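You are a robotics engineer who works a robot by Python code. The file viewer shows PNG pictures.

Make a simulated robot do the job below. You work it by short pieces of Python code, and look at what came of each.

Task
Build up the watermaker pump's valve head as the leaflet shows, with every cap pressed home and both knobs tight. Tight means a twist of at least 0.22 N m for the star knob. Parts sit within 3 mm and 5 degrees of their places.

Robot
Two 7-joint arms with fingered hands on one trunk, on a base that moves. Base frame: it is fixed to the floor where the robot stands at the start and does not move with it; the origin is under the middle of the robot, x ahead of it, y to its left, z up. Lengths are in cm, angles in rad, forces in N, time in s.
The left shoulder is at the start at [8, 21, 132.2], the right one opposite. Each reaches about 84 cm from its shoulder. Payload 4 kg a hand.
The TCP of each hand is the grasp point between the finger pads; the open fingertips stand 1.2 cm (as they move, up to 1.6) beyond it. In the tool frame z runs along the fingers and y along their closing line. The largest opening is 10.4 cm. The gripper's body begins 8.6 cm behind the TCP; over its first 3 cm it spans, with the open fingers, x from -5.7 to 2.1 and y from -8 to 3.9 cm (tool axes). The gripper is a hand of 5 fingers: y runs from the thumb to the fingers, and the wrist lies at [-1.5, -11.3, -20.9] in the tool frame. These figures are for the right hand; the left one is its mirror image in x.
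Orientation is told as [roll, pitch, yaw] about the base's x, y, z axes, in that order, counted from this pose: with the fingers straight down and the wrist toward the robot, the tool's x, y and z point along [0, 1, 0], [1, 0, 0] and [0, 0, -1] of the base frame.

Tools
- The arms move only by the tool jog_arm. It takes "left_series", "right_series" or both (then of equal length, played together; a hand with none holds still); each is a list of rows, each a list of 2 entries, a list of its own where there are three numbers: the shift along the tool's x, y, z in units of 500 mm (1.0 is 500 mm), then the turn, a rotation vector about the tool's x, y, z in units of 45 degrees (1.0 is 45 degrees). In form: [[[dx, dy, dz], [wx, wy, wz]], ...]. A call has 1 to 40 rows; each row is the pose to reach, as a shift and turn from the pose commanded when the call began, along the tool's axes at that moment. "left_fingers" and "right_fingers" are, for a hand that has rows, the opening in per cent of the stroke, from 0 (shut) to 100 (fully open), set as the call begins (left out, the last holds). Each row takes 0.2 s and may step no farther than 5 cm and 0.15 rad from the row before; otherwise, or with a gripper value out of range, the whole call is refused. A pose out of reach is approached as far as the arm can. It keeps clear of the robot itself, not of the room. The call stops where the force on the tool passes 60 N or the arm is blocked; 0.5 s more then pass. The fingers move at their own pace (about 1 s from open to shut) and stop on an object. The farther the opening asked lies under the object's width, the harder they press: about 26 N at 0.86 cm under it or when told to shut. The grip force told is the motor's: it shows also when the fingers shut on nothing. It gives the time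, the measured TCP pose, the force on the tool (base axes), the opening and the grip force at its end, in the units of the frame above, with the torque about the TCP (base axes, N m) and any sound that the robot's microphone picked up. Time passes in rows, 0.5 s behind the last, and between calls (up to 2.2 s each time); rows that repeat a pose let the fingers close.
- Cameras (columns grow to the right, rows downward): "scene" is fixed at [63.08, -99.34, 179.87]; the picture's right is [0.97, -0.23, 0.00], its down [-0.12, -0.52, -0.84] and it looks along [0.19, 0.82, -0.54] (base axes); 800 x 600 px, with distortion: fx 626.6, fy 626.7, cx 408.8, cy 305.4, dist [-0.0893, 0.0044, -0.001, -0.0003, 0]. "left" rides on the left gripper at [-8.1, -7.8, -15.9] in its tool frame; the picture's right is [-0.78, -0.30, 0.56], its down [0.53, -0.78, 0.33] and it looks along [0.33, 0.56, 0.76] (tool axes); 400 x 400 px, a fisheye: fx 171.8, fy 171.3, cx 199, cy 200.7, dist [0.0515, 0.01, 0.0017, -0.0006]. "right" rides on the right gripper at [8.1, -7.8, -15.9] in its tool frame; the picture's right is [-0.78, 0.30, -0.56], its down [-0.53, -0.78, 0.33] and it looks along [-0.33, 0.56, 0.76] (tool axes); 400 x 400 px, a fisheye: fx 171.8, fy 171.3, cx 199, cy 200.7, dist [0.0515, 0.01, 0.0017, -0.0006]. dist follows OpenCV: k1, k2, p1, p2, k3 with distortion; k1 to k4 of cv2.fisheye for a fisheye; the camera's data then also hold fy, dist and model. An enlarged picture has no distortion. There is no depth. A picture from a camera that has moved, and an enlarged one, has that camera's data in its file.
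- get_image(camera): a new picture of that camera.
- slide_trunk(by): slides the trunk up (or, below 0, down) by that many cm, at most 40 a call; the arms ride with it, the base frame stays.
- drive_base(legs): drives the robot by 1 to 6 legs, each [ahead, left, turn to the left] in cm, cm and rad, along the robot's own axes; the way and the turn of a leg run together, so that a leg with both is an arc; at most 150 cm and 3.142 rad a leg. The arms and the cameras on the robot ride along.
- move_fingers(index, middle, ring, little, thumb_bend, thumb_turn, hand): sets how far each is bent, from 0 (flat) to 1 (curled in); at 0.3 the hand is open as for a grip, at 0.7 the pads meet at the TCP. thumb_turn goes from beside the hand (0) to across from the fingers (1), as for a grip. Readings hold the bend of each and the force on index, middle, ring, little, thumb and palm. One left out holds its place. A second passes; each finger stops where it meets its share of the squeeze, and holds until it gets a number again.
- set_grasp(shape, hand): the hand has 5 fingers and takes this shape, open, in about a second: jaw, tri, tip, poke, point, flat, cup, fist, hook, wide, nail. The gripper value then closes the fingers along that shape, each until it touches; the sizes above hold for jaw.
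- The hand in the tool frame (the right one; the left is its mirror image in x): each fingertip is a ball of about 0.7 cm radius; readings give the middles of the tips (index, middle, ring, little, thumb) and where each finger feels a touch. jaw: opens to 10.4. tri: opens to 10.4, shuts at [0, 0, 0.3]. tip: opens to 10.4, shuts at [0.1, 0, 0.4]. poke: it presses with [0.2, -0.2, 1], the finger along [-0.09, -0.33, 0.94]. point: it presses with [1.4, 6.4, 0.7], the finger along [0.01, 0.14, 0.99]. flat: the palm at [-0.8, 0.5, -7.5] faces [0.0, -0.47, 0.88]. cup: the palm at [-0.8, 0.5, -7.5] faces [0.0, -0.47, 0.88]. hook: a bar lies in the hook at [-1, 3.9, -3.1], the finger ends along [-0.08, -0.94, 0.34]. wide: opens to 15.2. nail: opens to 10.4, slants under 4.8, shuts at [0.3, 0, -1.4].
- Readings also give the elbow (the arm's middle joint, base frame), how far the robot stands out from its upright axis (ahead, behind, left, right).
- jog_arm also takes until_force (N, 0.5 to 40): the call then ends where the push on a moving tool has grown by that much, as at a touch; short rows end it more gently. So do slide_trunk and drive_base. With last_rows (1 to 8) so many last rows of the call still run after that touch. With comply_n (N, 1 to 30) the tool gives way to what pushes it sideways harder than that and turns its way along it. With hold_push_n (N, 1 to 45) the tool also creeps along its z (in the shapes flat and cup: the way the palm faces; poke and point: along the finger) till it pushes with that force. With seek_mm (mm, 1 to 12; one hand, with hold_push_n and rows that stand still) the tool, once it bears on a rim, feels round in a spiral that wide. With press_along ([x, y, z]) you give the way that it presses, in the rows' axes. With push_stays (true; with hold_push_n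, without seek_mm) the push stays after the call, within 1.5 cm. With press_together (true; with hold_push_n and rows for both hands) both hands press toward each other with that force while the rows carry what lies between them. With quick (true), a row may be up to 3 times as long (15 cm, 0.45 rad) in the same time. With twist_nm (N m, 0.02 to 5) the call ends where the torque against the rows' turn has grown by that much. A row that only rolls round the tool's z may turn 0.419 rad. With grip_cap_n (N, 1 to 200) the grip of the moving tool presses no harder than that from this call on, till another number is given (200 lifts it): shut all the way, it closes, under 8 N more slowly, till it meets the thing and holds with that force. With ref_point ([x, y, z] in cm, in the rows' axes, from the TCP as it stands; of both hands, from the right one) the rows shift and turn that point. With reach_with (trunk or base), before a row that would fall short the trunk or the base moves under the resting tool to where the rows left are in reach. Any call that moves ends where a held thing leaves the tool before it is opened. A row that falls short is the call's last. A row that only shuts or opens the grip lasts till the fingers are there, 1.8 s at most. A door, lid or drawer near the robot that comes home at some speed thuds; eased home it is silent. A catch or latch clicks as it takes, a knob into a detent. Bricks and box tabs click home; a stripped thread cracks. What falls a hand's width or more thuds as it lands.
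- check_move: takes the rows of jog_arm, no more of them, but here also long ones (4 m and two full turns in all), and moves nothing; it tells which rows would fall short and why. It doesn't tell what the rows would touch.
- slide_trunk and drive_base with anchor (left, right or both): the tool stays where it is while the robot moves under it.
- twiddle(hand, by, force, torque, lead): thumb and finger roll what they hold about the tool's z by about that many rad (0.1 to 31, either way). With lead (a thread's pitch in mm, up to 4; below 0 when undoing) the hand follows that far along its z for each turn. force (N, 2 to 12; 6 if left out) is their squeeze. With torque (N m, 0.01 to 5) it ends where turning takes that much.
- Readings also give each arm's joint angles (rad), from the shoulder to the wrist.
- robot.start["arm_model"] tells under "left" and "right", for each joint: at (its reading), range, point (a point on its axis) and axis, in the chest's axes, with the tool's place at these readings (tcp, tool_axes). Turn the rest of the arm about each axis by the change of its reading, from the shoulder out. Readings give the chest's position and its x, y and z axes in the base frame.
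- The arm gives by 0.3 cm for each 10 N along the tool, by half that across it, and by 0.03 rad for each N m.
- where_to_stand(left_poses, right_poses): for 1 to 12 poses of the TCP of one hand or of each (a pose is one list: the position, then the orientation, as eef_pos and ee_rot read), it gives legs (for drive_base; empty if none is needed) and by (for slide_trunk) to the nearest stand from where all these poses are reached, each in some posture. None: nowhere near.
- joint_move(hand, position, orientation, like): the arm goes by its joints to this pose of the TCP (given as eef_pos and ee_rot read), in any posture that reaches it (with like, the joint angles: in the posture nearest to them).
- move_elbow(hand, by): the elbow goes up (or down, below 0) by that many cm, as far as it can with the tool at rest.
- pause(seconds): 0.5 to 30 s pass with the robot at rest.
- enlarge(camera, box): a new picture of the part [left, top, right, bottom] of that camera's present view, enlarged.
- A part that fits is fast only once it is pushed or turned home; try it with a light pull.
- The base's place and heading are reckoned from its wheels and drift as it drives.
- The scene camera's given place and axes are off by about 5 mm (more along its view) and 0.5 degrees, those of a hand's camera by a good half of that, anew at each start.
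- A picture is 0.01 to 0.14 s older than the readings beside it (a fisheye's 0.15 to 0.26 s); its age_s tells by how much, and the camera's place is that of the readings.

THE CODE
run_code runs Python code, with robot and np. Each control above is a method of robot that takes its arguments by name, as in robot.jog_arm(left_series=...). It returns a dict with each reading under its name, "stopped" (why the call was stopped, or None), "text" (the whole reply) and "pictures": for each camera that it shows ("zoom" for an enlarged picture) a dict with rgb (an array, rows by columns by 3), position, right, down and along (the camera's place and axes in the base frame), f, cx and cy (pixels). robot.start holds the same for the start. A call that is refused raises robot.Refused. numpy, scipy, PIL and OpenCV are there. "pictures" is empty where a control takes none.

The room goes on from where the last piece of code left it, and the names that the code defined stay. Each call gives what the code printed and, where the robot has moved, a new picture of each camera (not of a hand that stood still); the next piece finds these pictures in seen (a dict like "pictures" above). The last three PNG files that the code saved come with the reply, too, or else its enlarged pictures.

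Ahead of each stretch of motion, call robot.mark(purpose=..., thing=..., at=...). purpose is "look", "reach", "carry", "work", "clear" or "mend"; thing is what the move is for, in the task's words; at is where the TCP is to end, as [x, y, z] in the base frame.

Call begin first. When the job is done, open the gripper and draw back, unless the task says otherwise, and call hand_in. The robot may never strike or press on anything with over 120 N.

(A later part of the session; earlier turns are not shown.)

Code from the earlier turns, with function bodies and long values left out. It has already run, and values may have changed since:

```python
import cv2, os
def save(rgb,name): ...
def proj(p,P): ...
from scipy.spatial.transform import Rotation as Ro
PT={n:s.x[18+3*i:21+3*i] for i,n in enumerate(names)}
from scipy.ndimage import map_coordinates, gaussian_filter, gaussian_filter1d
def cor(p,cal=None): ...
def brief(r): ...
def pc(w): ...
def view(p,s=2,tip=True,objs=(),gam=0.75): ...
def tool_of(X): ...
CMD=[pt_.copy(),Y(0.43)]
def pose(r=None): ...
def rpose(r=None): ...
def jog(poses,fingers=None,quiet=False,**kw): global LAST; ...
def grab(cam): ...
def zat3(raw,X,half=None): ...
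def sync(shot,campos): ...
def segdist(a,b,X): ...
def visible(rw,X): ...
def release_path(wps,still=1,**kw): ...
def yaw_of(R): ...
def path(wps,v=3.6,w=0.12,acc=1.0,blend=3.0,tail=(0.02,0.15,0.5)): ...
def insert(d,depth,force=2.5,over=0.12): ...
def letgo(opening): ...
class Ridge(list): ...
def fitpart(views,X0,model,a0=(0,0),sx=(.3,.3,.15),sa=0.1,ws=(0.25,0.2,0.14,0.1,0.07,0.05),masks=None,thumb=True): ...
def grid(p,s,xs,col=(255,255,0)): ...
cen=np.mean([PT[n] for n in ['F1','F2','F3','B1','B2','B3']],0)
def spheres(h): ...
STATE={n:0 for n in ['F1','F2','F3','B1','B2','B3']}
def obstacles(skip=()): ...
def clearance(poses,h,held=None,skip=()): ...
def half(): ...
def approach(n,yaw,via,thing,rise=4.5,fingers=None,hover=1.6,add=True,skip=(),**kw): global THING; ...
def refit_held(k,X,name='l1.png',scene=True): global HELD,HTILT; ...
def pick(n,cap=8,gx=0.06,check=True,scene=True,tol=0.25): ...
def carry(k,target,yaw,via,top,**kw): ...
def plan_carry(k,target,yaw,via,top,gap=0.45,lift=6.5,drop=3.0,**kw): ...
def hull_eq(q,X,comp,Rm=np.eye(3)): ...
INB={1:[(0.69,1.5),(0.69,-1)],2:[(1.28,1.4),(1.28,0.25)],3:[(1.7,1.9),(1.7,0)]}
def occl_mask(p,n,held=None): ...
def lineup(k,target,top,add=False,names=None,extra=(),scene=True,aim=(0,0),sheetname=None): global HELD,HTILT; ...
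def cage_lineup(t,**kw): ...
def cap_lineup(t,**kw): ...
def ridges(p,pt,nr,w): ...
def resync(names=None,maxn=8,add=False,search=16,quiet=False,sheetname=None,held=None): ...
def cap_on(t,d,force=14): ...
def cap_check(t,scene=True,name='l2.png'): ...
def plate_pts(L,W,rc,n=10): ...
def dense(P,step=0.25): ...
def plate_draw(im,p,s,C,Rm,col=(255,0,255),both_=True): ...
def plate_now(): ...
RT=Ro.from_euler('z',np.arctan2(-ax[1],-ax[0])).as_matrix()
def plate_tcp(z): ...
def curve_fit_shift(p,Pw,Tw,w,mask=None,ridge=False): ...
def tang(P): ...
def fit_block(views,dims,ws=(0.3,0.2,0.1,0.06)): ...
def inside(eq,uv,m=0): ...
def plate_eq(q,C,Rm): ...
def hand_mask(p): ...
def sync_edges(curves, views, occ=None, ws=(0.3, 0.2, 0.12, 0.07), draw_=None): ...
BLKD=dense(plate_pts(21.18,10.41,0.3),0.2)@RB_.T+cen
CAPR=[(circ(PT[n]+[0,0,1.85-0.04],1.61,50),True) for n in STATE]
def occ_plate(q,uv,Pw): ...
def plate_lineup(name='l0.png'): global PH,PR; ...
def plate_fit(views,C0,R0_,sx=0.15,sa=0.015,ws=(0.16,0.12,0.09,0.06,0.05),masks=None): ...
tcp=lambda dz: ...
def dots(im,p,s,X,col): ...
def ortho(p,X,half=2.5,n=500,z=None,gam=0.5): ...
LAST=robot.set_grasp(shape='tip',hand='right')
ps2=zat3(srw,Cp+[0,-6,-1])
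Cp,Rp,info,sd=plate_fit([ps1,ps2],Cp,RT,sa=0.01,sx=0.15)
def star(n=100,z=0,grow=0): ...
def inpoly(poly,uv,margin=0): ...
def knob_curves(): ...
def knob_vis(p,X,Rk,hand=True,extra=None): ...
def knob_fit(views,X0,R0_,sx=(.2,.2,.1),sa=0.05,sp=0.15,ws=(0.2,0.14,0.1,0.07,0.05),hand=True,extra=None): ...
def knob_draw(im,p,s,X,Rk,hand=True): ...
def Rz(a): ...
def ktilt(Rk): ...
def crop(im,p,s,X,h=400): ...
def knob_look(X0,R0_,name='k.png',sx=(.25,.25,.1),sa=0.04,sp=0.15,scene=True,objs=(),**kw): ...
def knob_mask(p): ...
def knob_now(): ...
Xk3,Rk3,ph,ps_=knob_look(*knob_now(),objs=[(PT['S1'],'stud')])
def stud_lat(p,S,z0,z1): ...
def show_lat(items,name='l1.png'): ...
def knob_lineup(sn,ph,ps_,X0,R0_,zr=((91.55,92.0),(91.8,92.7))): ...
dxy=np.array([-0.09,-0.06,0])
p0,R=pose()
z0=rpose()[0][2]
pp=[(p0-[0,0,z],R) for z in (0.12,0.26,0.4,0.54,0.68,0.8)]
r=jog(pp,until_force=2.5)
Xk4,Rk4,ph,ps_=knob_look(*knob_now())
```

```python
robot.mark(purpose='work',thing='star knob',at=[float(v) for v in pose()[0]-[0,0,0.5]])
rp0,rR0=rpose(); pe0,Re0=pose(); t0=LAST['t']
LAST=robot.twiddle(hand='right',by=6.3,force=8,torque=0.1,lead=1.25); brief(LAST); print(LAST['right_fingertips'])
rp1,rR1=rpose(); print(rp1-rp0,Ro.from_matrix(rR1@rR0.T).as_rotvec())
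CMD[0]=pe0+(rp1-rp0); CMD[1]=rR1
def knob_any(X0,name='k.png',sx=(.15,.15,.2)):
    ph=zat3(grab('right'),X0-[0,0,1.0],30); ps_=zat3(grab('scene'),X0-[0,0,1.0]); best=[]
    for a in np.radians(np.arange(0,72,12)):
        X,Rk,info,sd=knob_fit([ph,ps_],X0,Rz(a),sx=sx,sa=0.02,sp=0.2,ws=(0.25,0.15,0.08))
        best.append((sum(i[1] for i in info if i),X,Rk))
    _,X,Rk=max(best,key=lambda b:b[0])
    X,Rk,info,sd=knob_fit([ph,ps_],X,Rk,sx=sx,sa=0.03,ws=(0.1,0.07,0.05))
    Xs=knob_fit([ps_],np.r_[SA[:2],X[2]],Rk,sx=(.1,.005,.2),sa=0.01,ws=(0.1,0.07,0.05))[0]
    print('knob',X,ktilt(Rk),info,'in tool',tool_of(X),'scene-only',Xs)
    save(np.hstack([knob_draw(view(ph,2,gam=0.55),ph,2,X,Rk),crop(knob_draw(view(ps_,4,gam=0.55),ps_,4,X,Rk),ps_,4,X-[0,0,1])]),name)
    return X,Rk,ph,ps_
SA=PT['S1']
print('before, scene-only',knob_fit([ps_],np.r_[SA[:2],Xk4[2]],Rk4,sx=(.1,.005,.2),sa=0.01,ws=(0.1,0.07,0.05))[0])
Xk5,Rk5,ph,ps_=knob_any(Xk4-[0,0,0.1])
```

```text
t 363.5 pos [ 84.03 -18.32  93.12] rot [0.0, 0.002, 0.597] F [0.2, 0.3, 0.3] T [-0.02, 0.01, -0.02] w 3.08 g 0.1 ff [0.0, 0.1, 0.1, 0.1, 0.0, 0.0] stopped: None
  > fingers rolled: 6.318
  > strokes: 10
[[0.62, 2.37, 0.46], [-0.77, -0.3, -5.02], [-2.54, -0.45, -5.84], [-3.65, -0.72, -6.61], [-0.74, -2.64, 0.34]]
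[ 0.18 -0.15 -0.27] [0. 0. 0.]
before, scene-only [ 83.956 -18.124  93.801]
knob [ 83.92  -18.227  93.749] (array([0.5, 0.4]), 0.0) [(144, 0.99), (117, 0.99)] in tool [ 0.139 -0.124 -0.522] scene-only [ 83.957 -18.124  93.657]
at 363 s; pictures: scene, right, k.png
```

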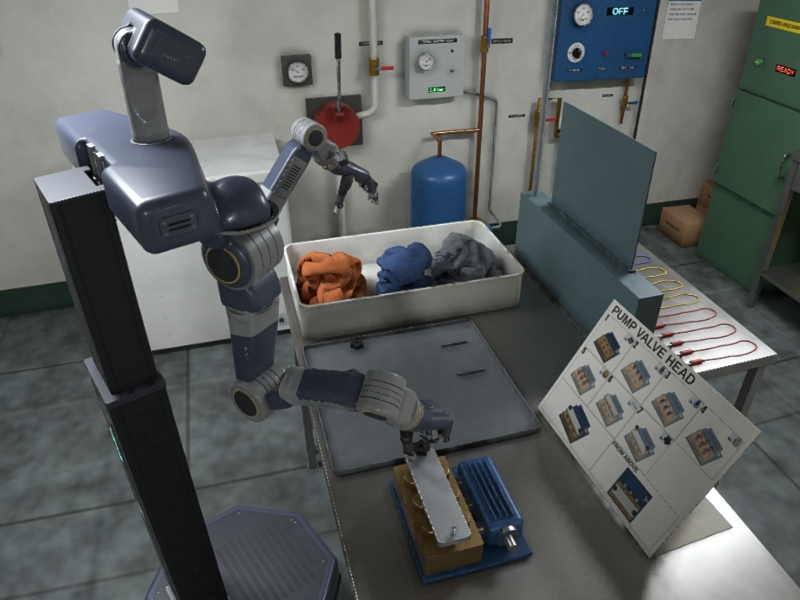

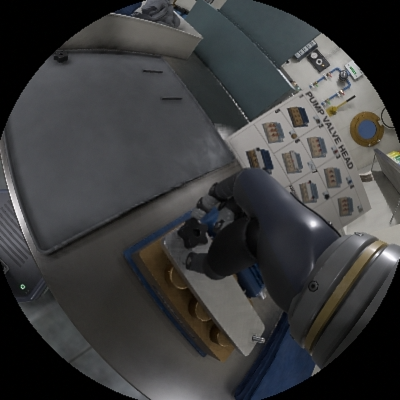

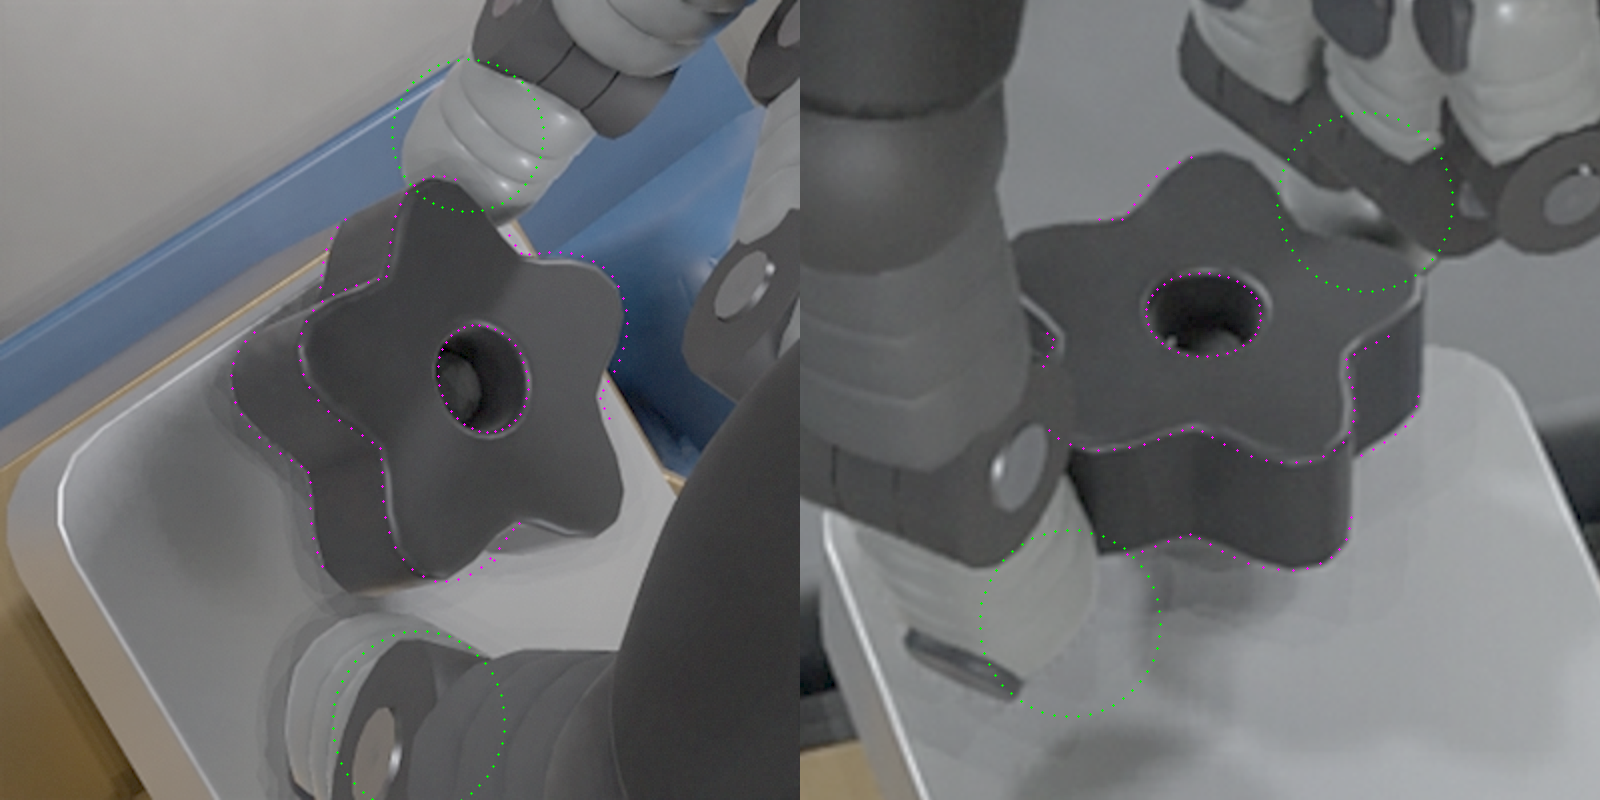

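```python
def twid(**kw):
    global LAST
    rp0,rR0=rpose(); pe0,Re0=pose()
    LAST=robot.twiddle(hand='right',**kw); brief(LAST); print(LAST['right_fingertips'])
    rp1,rR1=rpose(); print('hand moved',rp1-rp0,Ro.from_matrix(rR1@rR0.T).as_rotvec())
    CMD[0]=rp1+[0,0,0.05]; CMD[1]=rR1
twid(by=22,force=8,torque=0.1,lead=1.25)
Xk5,Rk5,ph,ps_=knob_any(np.r_[SA[:2],93.3])
def plate_check(name='l0.png'):
    srw=grab('scene'); a=zat3(srw,Cp+[0,6,-1]); b=zat3(srw,Cp+[0,-6,-1])
    C,Rm,info,sd=plate_fit([a,b],Cp,RT,sa=0.01,sx=0.15); print('plate',C,Ro.from_matrix(Rm@RT.T).as_rotvec()*57.3,info)
    save(np.hstack([plate_draw(view(a,1.1,tip=False),a,1.1,Cp,Rp),plate_draw(view(b,1.1,tip=False),b,1.1,Cp,Rp)]),name); return C,Rm
_=plate_check()
```

```text
t 421.2 pos [ 84.07 -18.35  92.98] rot [0.002, 0.002, 0.598] F [-0.2, -0.2, 0.4] T [-0.01, 0.03, 0.0] w 3.68 g 0.0 ff [0.0, 0.0, 0.0, 0.0, 0.1, 0.0] stopped: the twist at the wrist rose to the torque asked for
  > fingers rolled: 19.391
  > strokes: 28
  > stopped: the twist at the wrist rose to the torque asked for
[[0.04, 2.35, 0.38], [-0.78, -0.42, -5.03], [-2.5, -0.64, -5.89], [-3.62, -0.6, -6.69], [-0.06, -2.64, 0.33]]
hand moved [ 0.04 -0.03 -0.14] [0.002 0.001 0.001]
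knob [ 83.931 -18.128  93.193] (array([0.2, 0.6]), 59.1) [(156, 1.0), (118, 0.99)] in tool [ 0.262  0.01  -0.162] scene-only [ 83.945 -18.124  93.194]
plate [ 84.452 -27.541  91.401] [ 0.038 -0.501  0.749] [0.83, 0.85, array([0.099, 0.016])]
at 421 s; pictures: scene, right, k.png, l0.png
```

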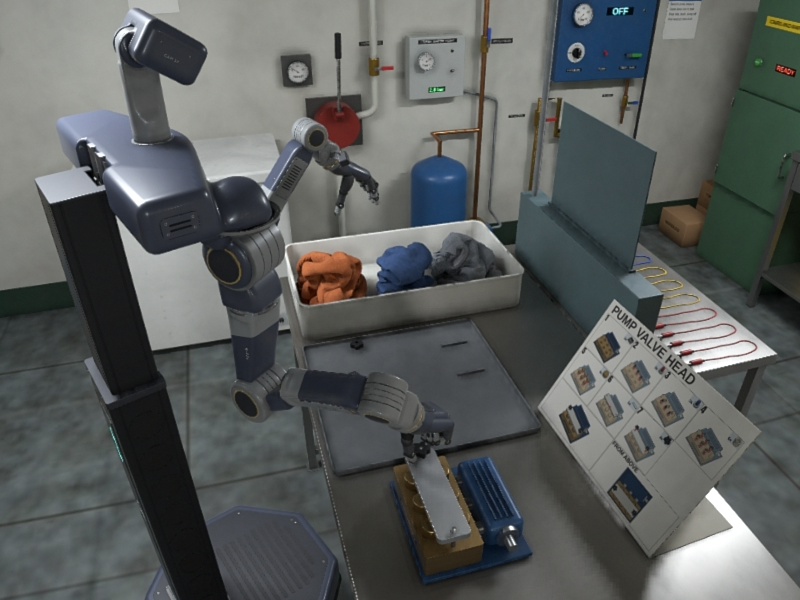

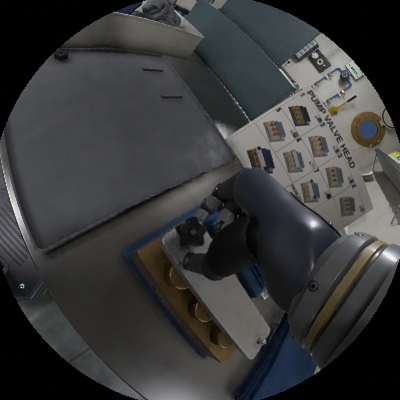

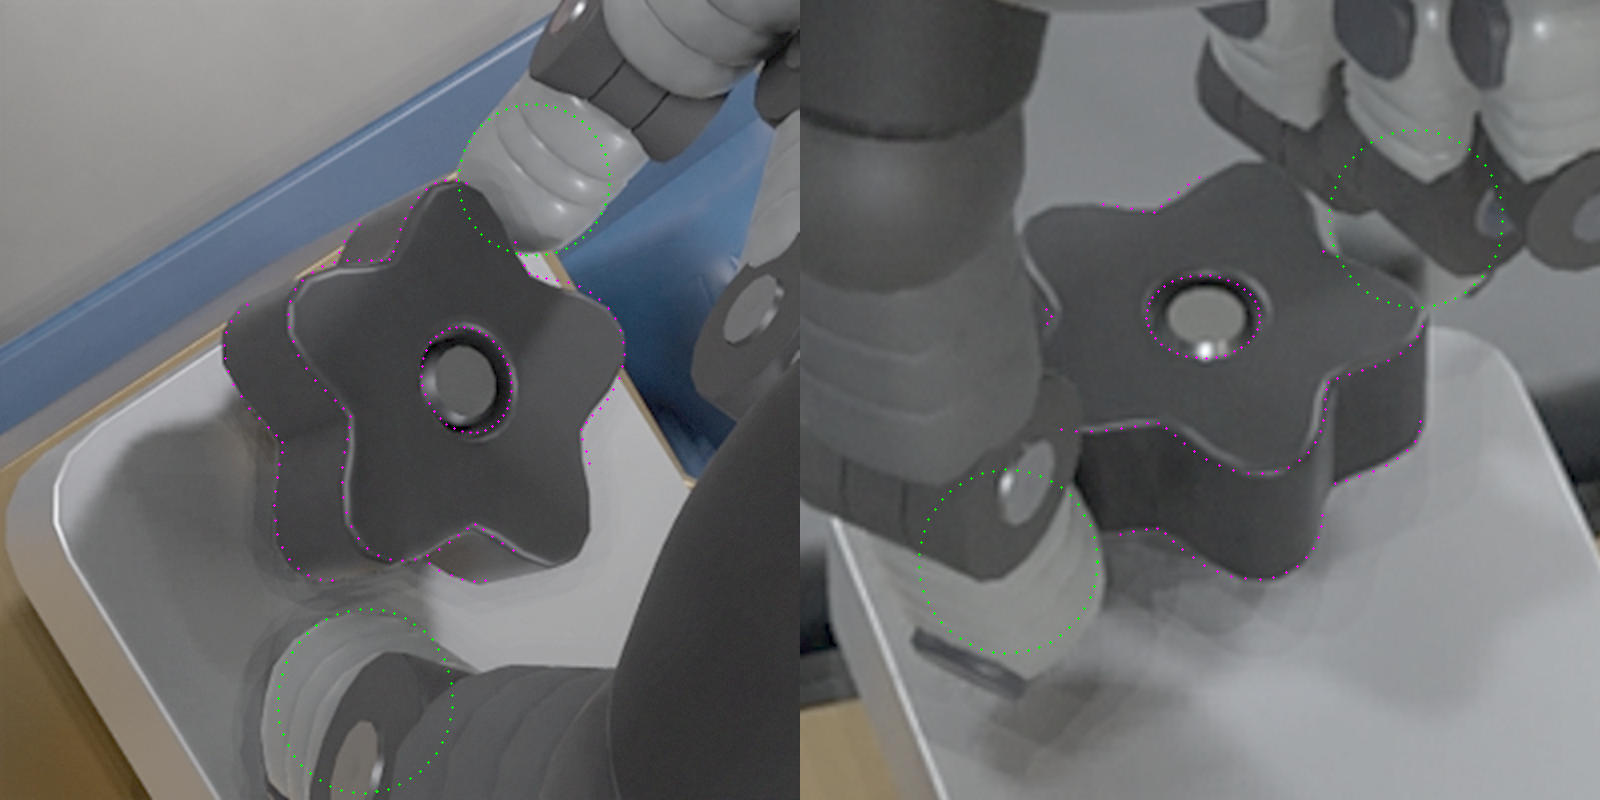

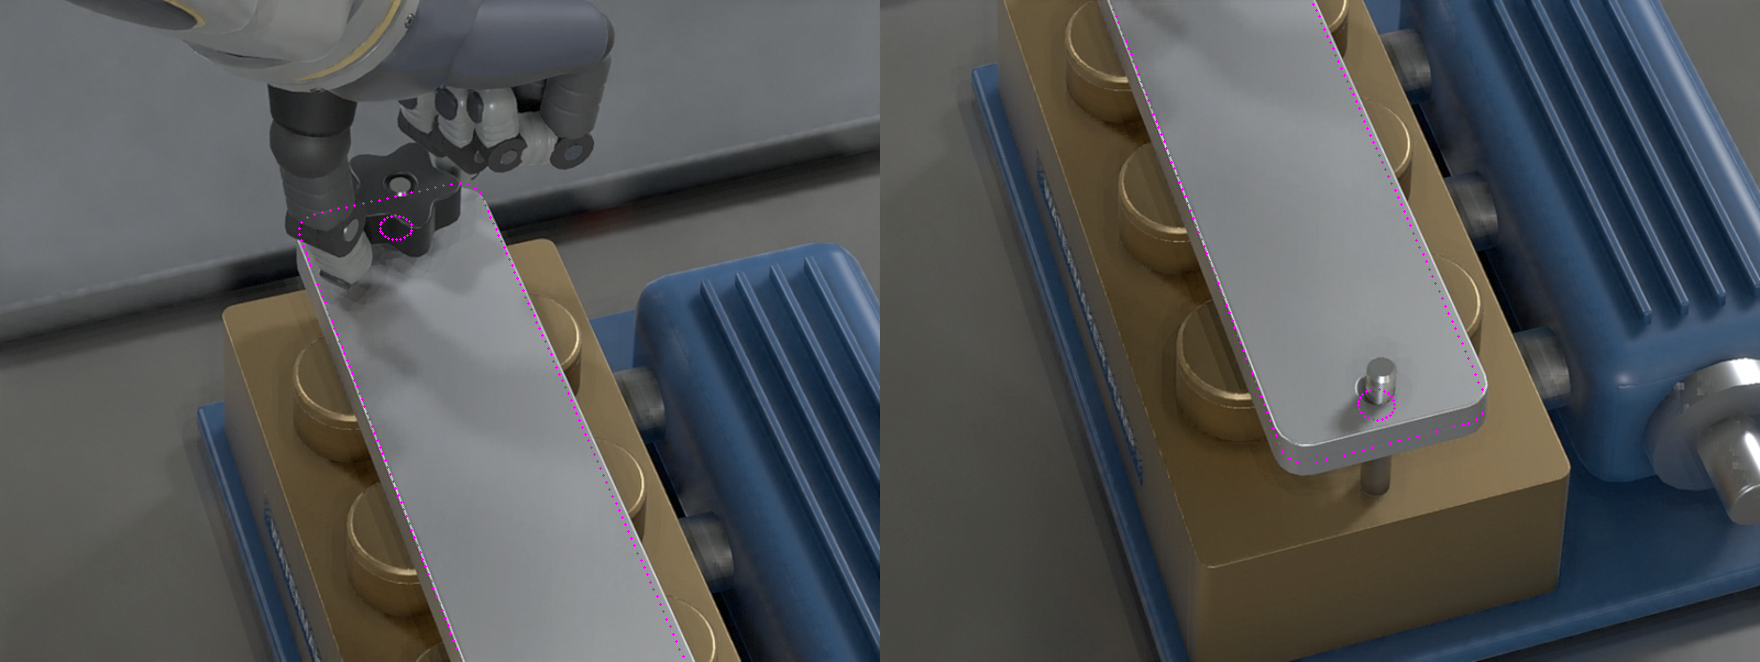

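```python
srw=grab('scene'); a=zat3(srw,Cp+[0,6,-1]); b=zat3(srw,Cp+[0,-6,-1]); rw=grab('right'); c=zat3(rw,Cp+[-2,-4,0],60)
piv=Cp+RT@[-7.2,0,-1.2]; print(RT[:,0],piv)
res=[]
def mk(p,C,Rm):
    hm=hand_mask(p); return lambda Q:hm(proj(cor(p),Q@Rm.T+C))&(Q[:,0]>-7)
for ang in (0.03,0.04,0.05,0.06):
    dR=Ro.from_rotvec(-ang*RT[:,1]).as_matrix(); C0=piv+dR@(Cp-piv); R0_=dR@Rp
    C,Rm,info,sd=plate_fit([a,b,c],C0,R0_,sa=0.02,sx=0.1,masks=[mk(a,C0,R0_),mk(b,C0,R0_),mk(c,C0,R0_)])
    print(ang,C,Ro.from_matrix(Rm@RT.T).as_rotvec()*57.3,info,'ends',(C+Rm@[-9.4,0,0])[2].round(2),(C+Rm@[9.4,0,0])[2].round(2)); res.append((C,Rm))
C,Rm=res[2]
save(np.hstack([plate_draw(view(c,1.65,tip=False),c,1.65,C,Rm)[:660],plate_draw(view(b,1.1,tip=False),b,1.1,C,Rm)[:660]]),'l0.png')
print([ (n,((PT[n]-Cp)@RT).round(2)) for n in ('F1','B1','F3','B3')])
```

```text
[ 0.051 -0.999 -0.   ] [ 84.005 -20.218  90.221]
0.03 [ 84.404 -27.391  91.504] [-4.111 -1.401 -0.412] [1.0, 0.99, 0.46, array([ 0.092, -0.029])] ends 90.82 92.19
0.04 [ 84.389 -27.402  91.554] [-3.911 -1.424 -0.353] [1.0, 0.98, 0.42, array([ 0.09 , -0.012])] ends 90.9 92.21
0.05 [ 84.372 -27.395  91.613] [-3.622 -1.306 -0.269] [1.0, 0.99, 0.25, array([ 0.088, -0.016])] ends 91.01 92.22
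0.06 [ 84.316 -27.333  91.796] [-3.847 -8.793 -0.197] [1.0, 0.83, 0.14, array([-0.01, -0.01])] ends 91.1 92.49
[('F1', array([-5.49, -2.54, -3.12])), ('B1', array([-5.49,  2.66, -3.12])), ('F3', array([ 5.71, -2.54, -3.11])), ('B3', array([ 5.7 ,  2.66, -3.12]))]
at 421 s; pictures: l0.png
```

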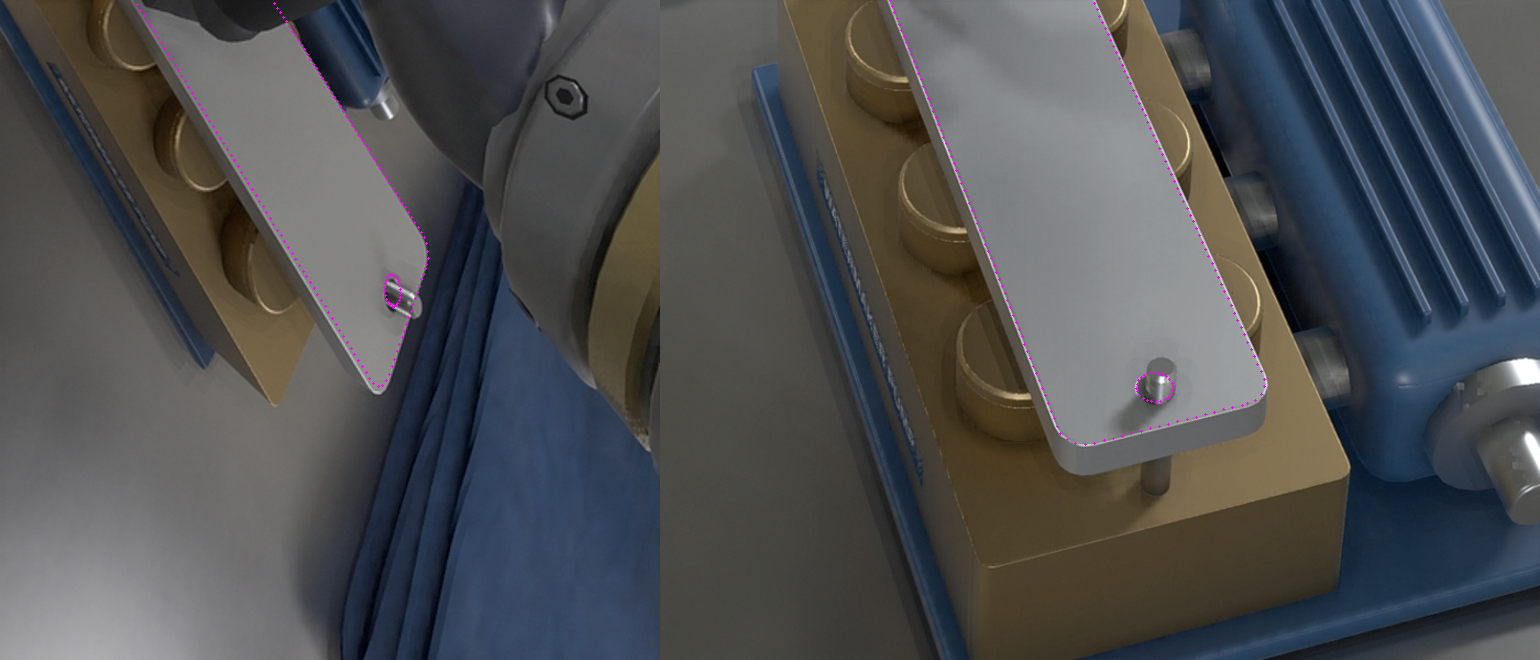

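```python
robot.mark(purpose='mend',thing='star knob',at=[float(v) for v in pose()[0]+[0,0,0.08]])
twid(by=-3.1,force=8,lead=-1.5)
Xk5,Rk5,ph,ps_=knob_any(np.r_[SA[:2],93.27])
_=plate_check()
```

```text
t 454.6 pos [ 83.88 -18.15  93.05] rot [0.002, 0.0, 0.555] F [0.3, 0.1, -0.2] T [0.0, 0.0, 0.0] w 4.25 g 0.0 ff [0.0, 0.1, 0.1, 0.1, 0.0, 0.0] stopped: None
  > fingers rolled: -3.107
  > strokes: 3
[[-0.1, 2.75, 0.44], [-0.89, -0.38, -4.63], [-2.49, -0.69, -5.59], [-3.59, -0.88, -6.15], [0.02, -3.03, 0.37]]
hand moved [-0.19  0.2   0.07] [ 0.001 -0.002 -0.043]
knob [ 84.002 -18.089  93.219] (array([ 0.3, -0.5]), 67.5) [(157, 0.98), (154, 1.0)] in tool [-0.012  0.136 -0.119] scene-only [ 83.966 -18.124  93.245]
plate [ 84.382 -27.33   91.46 ] [-0.98  -0.57  -0.135] [0.85, 1.0, array([ 0.09 , -0.005])]
at 455 s; pictures: scene, right, k.png, l0.png
```

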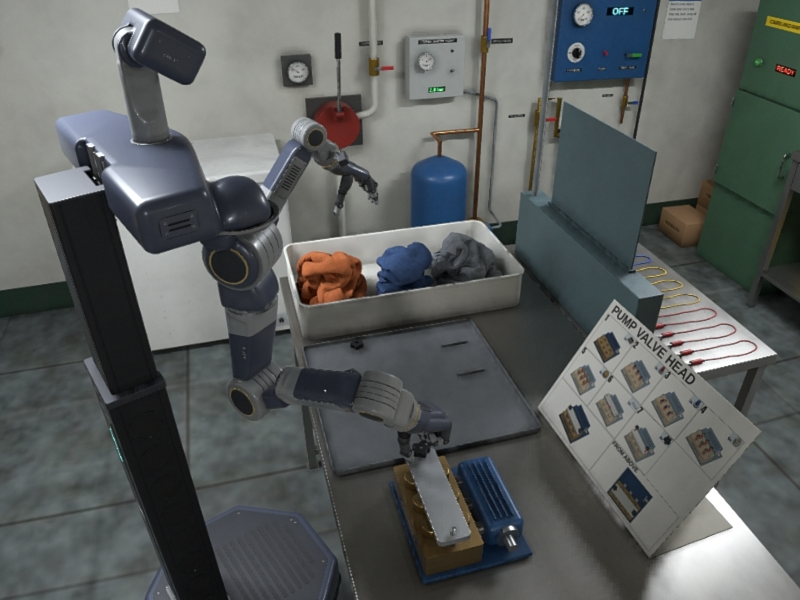

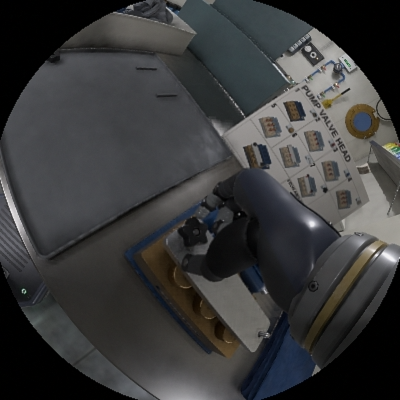

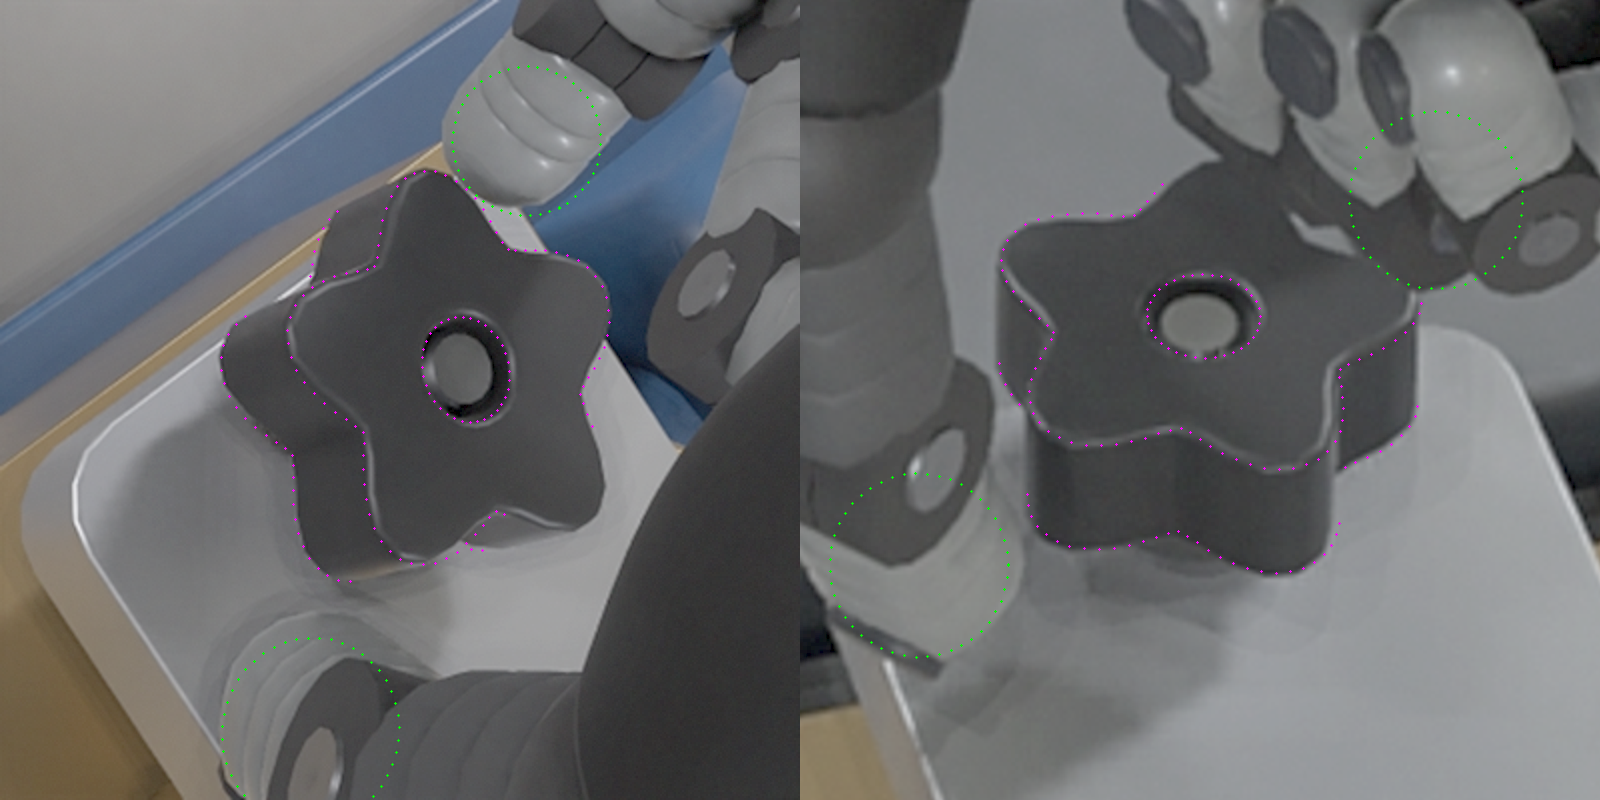

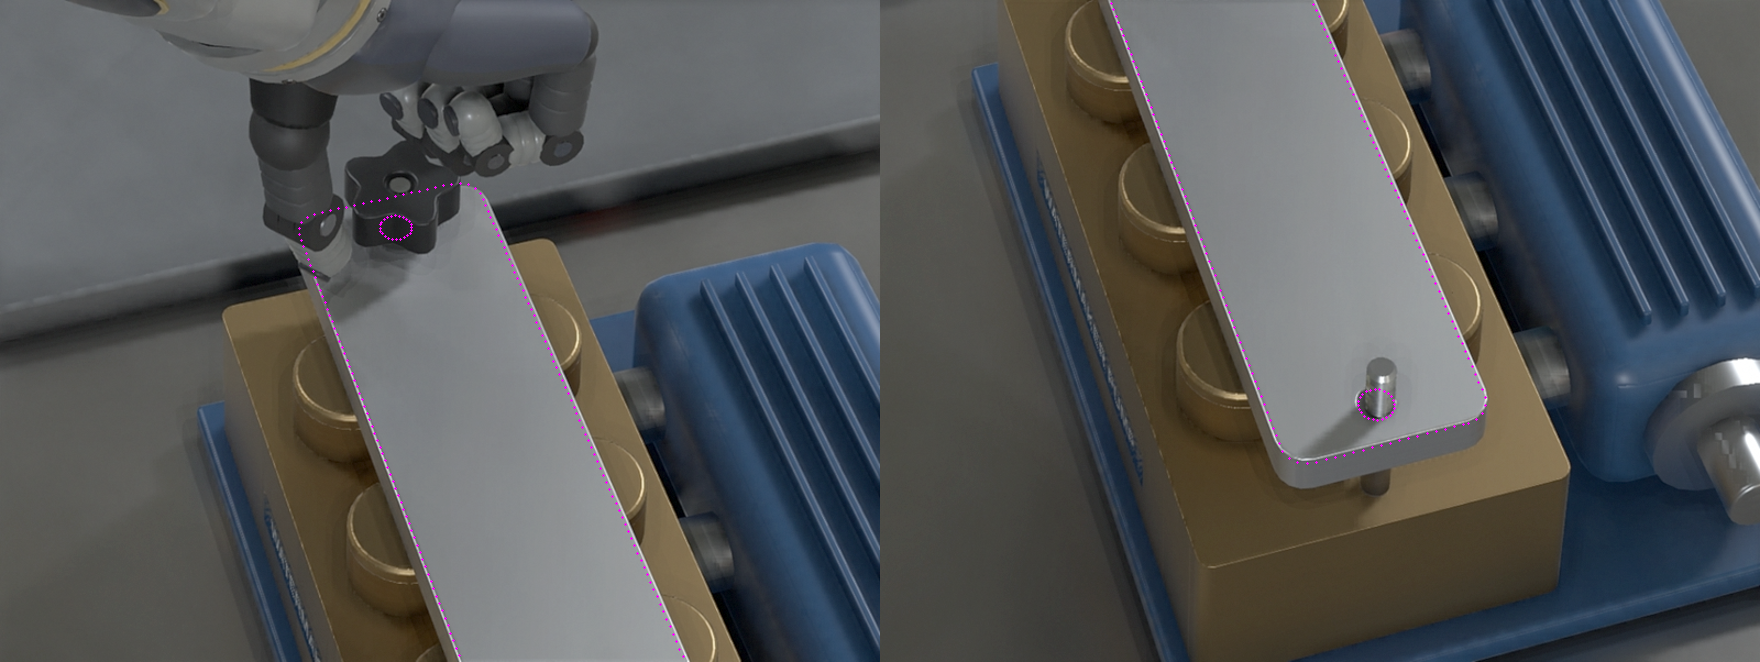

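```python
def occ_fixed(q,uv,Pw):
    k=~inside(plate_eq(q,Cp,Rp),uv,6)
    if abs(Pw[0,2]-cen[2])<0.1:
        for n in STATE: k&=~inside(hull_eq(q,PT[n],INB[3]),uv,4)
    return k
rw=grab('right'); va=zat3(rw,PT['F1']+[-1,0,0],36); vb=zat3(rw,PT['F3']+[-1,0,0],34)
sync_edges([(BLKD,False)]+CAPR,[va,vb],occ_fixed,draw_='l1.png')
srw=grab('scene'); a=zat3(srw,Cp+[0,6,-1]); b=zat3(srw,Cp+[0,-6,-1]); rw=grab('right'); c=zat3(rw,Cp+[-2,-6,-0.5],34); c2=zat3(rw,Cp+[-1.5,7,-0.5],36)
C,Rm,info,sd=plate_fit([a,b,c,c2],Cp,Rp,sa=0.02,sx=0.15,masks=[mk(a,Cp,Rp),mk(b,Cp,Rp),mk(c,Cp,Rp),lambda Q:(Q[:,0]<-5)&hand_mask(c2)(proj(cor(c2),Q@Rp.T+Cp))&(np.abs(Q[:,0]+9.4)+np.abs(Q[:,1])>1)&(Q[:,1]<0)])
print(C,Ro.from_matrix(Rm@RT.T).as_rotvec()*57.3,info,'ends',(C+Rm@[-9.4,0,0]).round(2),(C+Rm@[9.4,0,0]).round(2))
save(np.hstack([plate_draw(view(c,2,tip=False),c,2,C,Rm),plate_draw(view(c2,2,tip=False),c2,2,C,Rm)]),'l0.png')
X=Cp+Rp@[7,-1,-1]
save(np.hstack([ortho(ps2,X,half=5,n=800,gam=0.8),ortho(b,X,half=5,n=800,gam=0.8)]),'k.png')
```

```text
edges moved [-0.048 -0.051  0.   ] [-0.804  0.019 -0.528] [(63, 1.0), (21, 0.71), (12, 0.67), (83, 1.0), (20, 0.65), (21, 0.38)] read-true [ 0.048  0.051 -0.05 ]
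[ 84.361 -27.388  91.528] [-0.962 -1.161 -0.12 ] [1.0, 1.0, 1.0, 0.86, array([ 0.082, -0.001])] ends [ 83.9  -18.    91.36] [ 84.82 -36.78  91.7 ]
at 455 s; pictures: l1.png, l0.png, k.png
```

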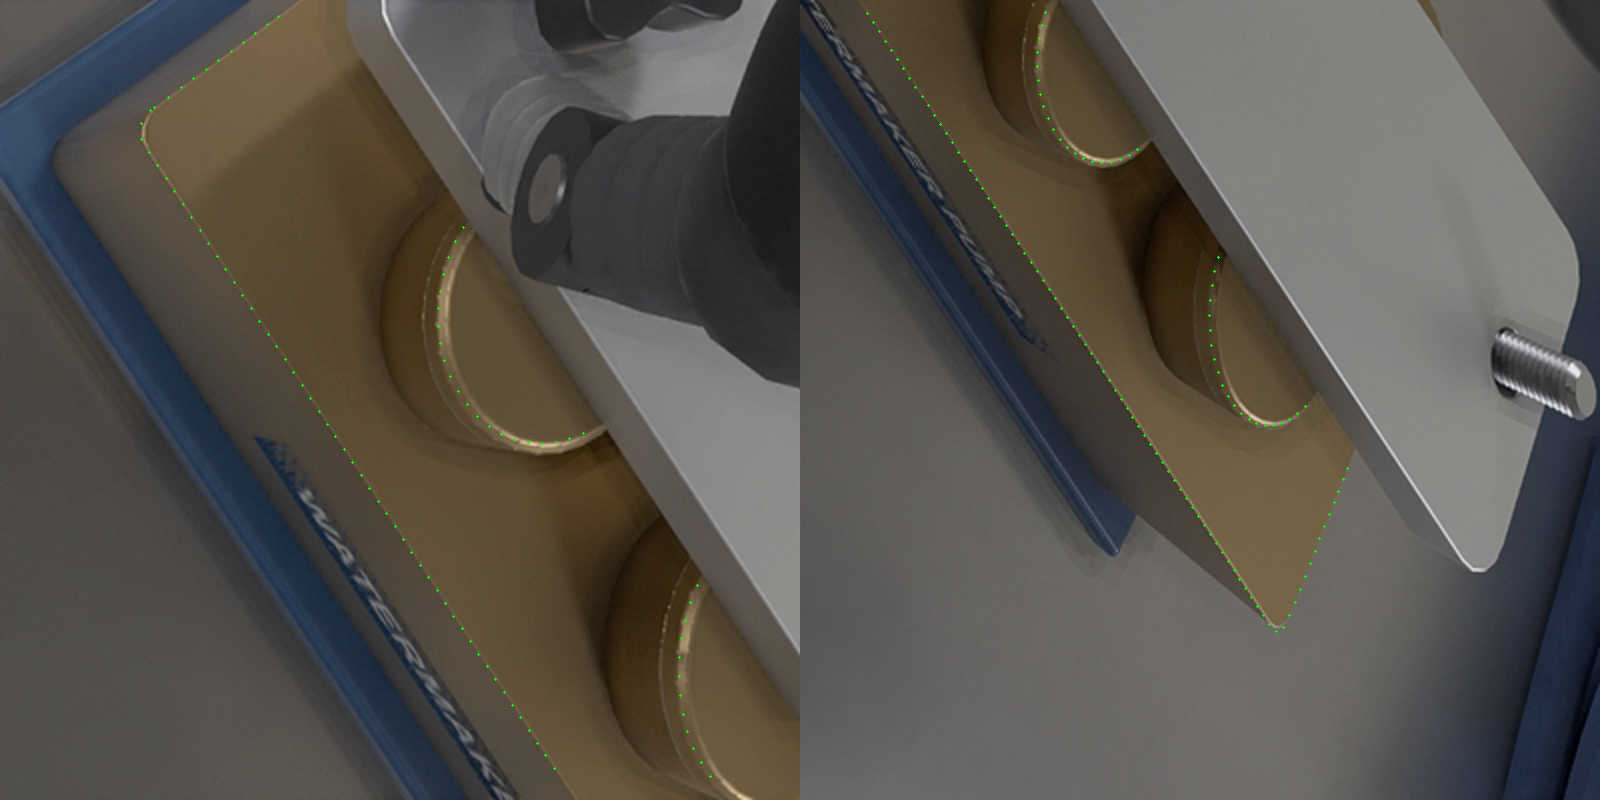

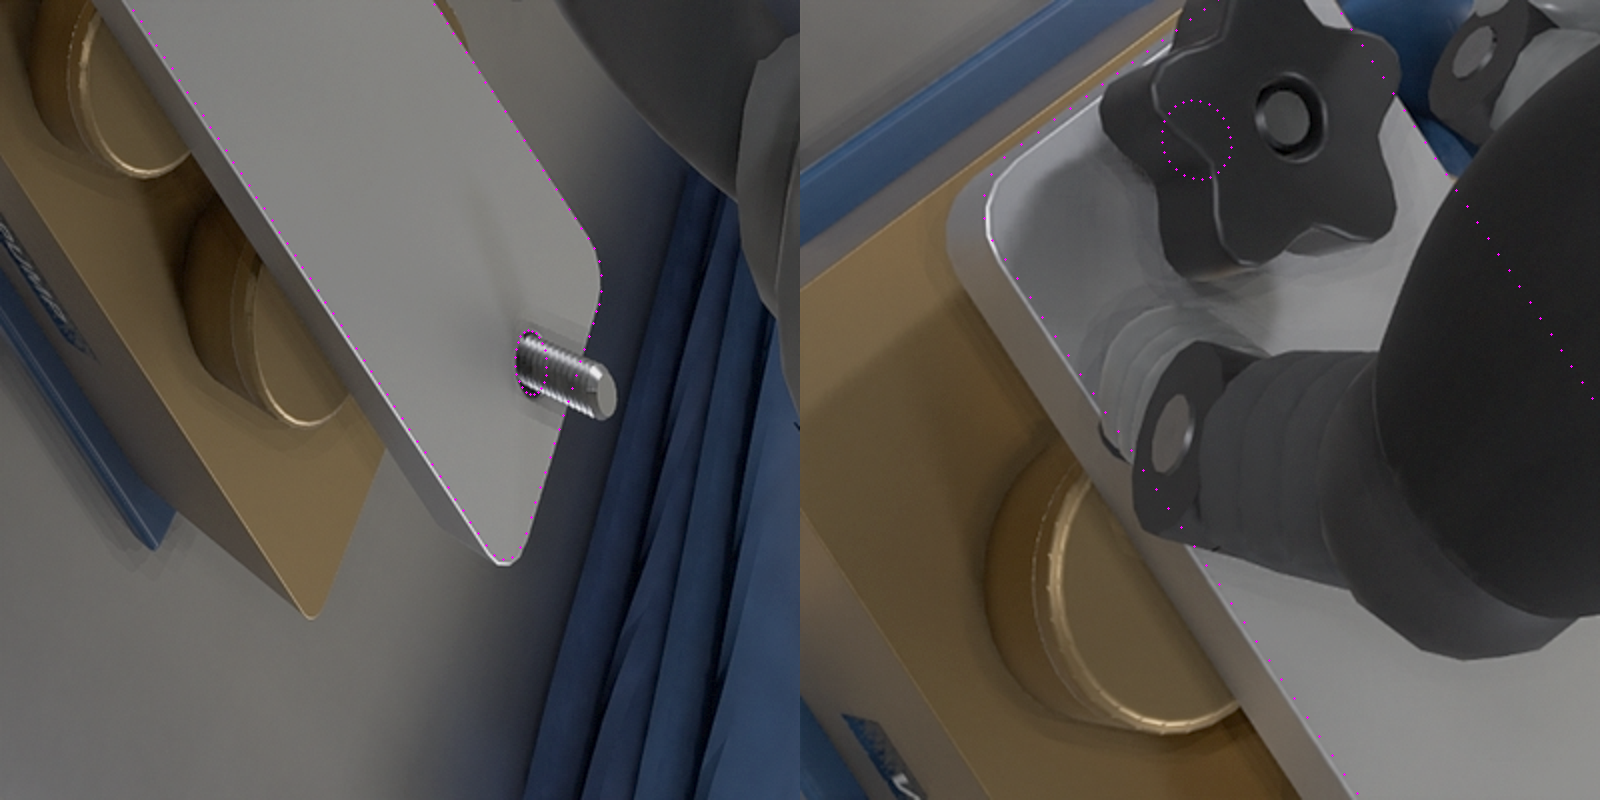

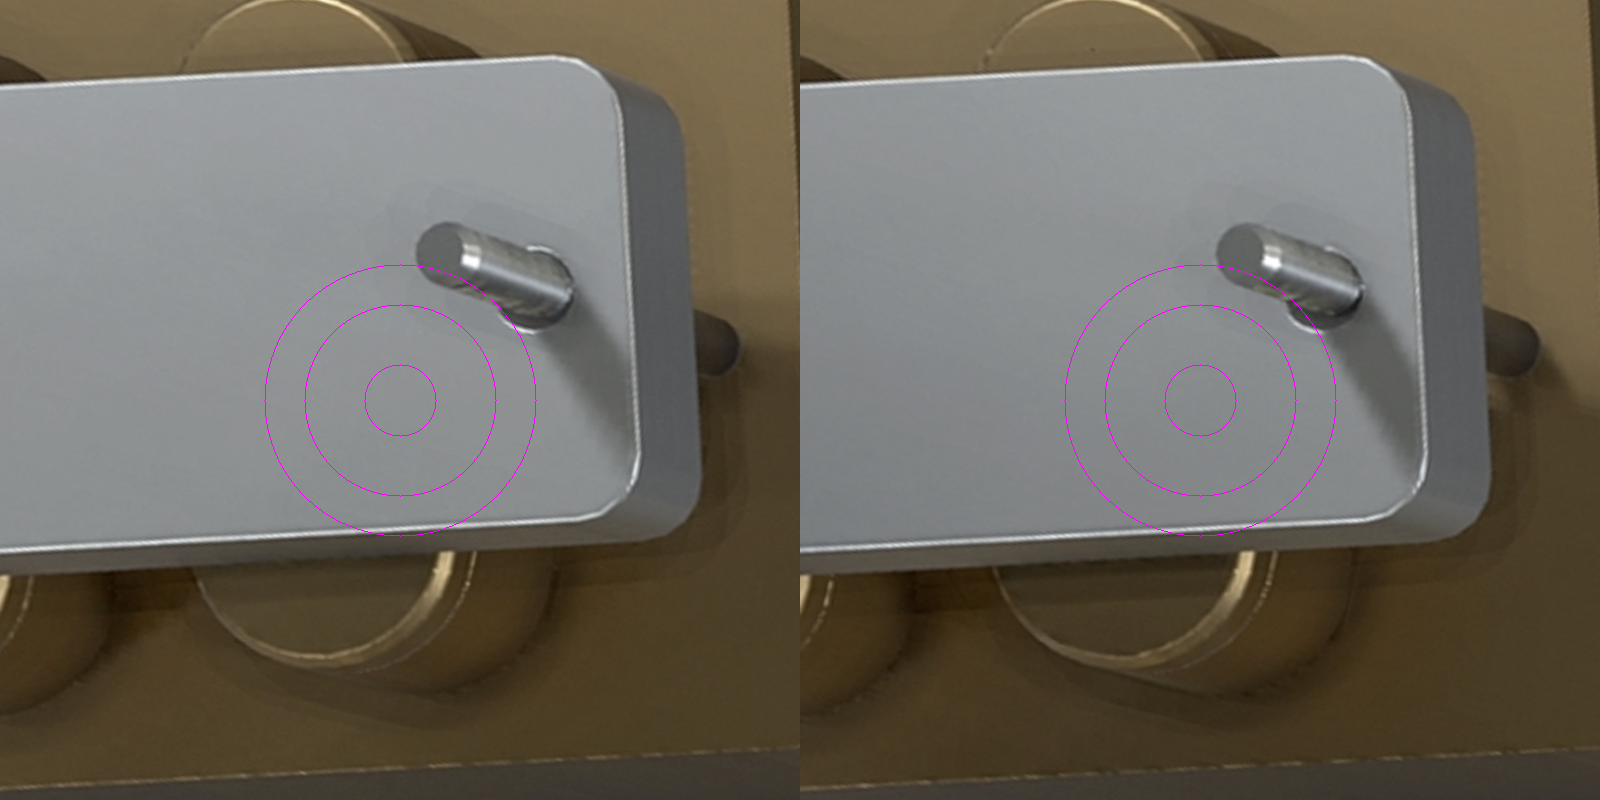

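```python
t0=LAST['t']
twid(by=-1.0,force=10)
Xk5,Rk5,ph,ps_=knob_any(np.r_[SA[:2],93.27])
srw=grab('scene'); b=zat3(srw,Cp+[0,-6,-1])
save(np.hstack([ortho(ps2,X,half=5,n=800,gam=0.8),ortho(b,X,half=5,n=800,gam=0.8)]),'l0.png')
```

```text
t 461.8 pos [ 83.73 -18.31  93.05] rot [0.002, 0.0, 0.555] F [0.0, 0.1, 0.4] T [0.03, 0.0, 0.0] w 3.91 g 0.2 ff [0.0, 0.0, 0.0, 0.0, 0.0, 0.0] stopped: None
  > fingers rolled: -0.96
  > strokes: 2
[[0.21, 2.45, 0.41], [-0.96, -0.27, -5.0], [-2.53, -0.65, -5.86], [-3.73, -0.76, -6.52], [-0.26, -2.69, 0.34]]
hand moved [-0.15 -0.16  0.  ] [0. 0. 0.]
knob [ 83.917 -18.121  93.257] (array([0.5, 0.7]), 63.0) [(152, 1.0), (143, 0.95)] in tool [ 0.063  0.258 -0.156] scene-only [ 83.96  -18.124  93.274]
at 462 s; pictures: scene, right, k.png, l0.png
```

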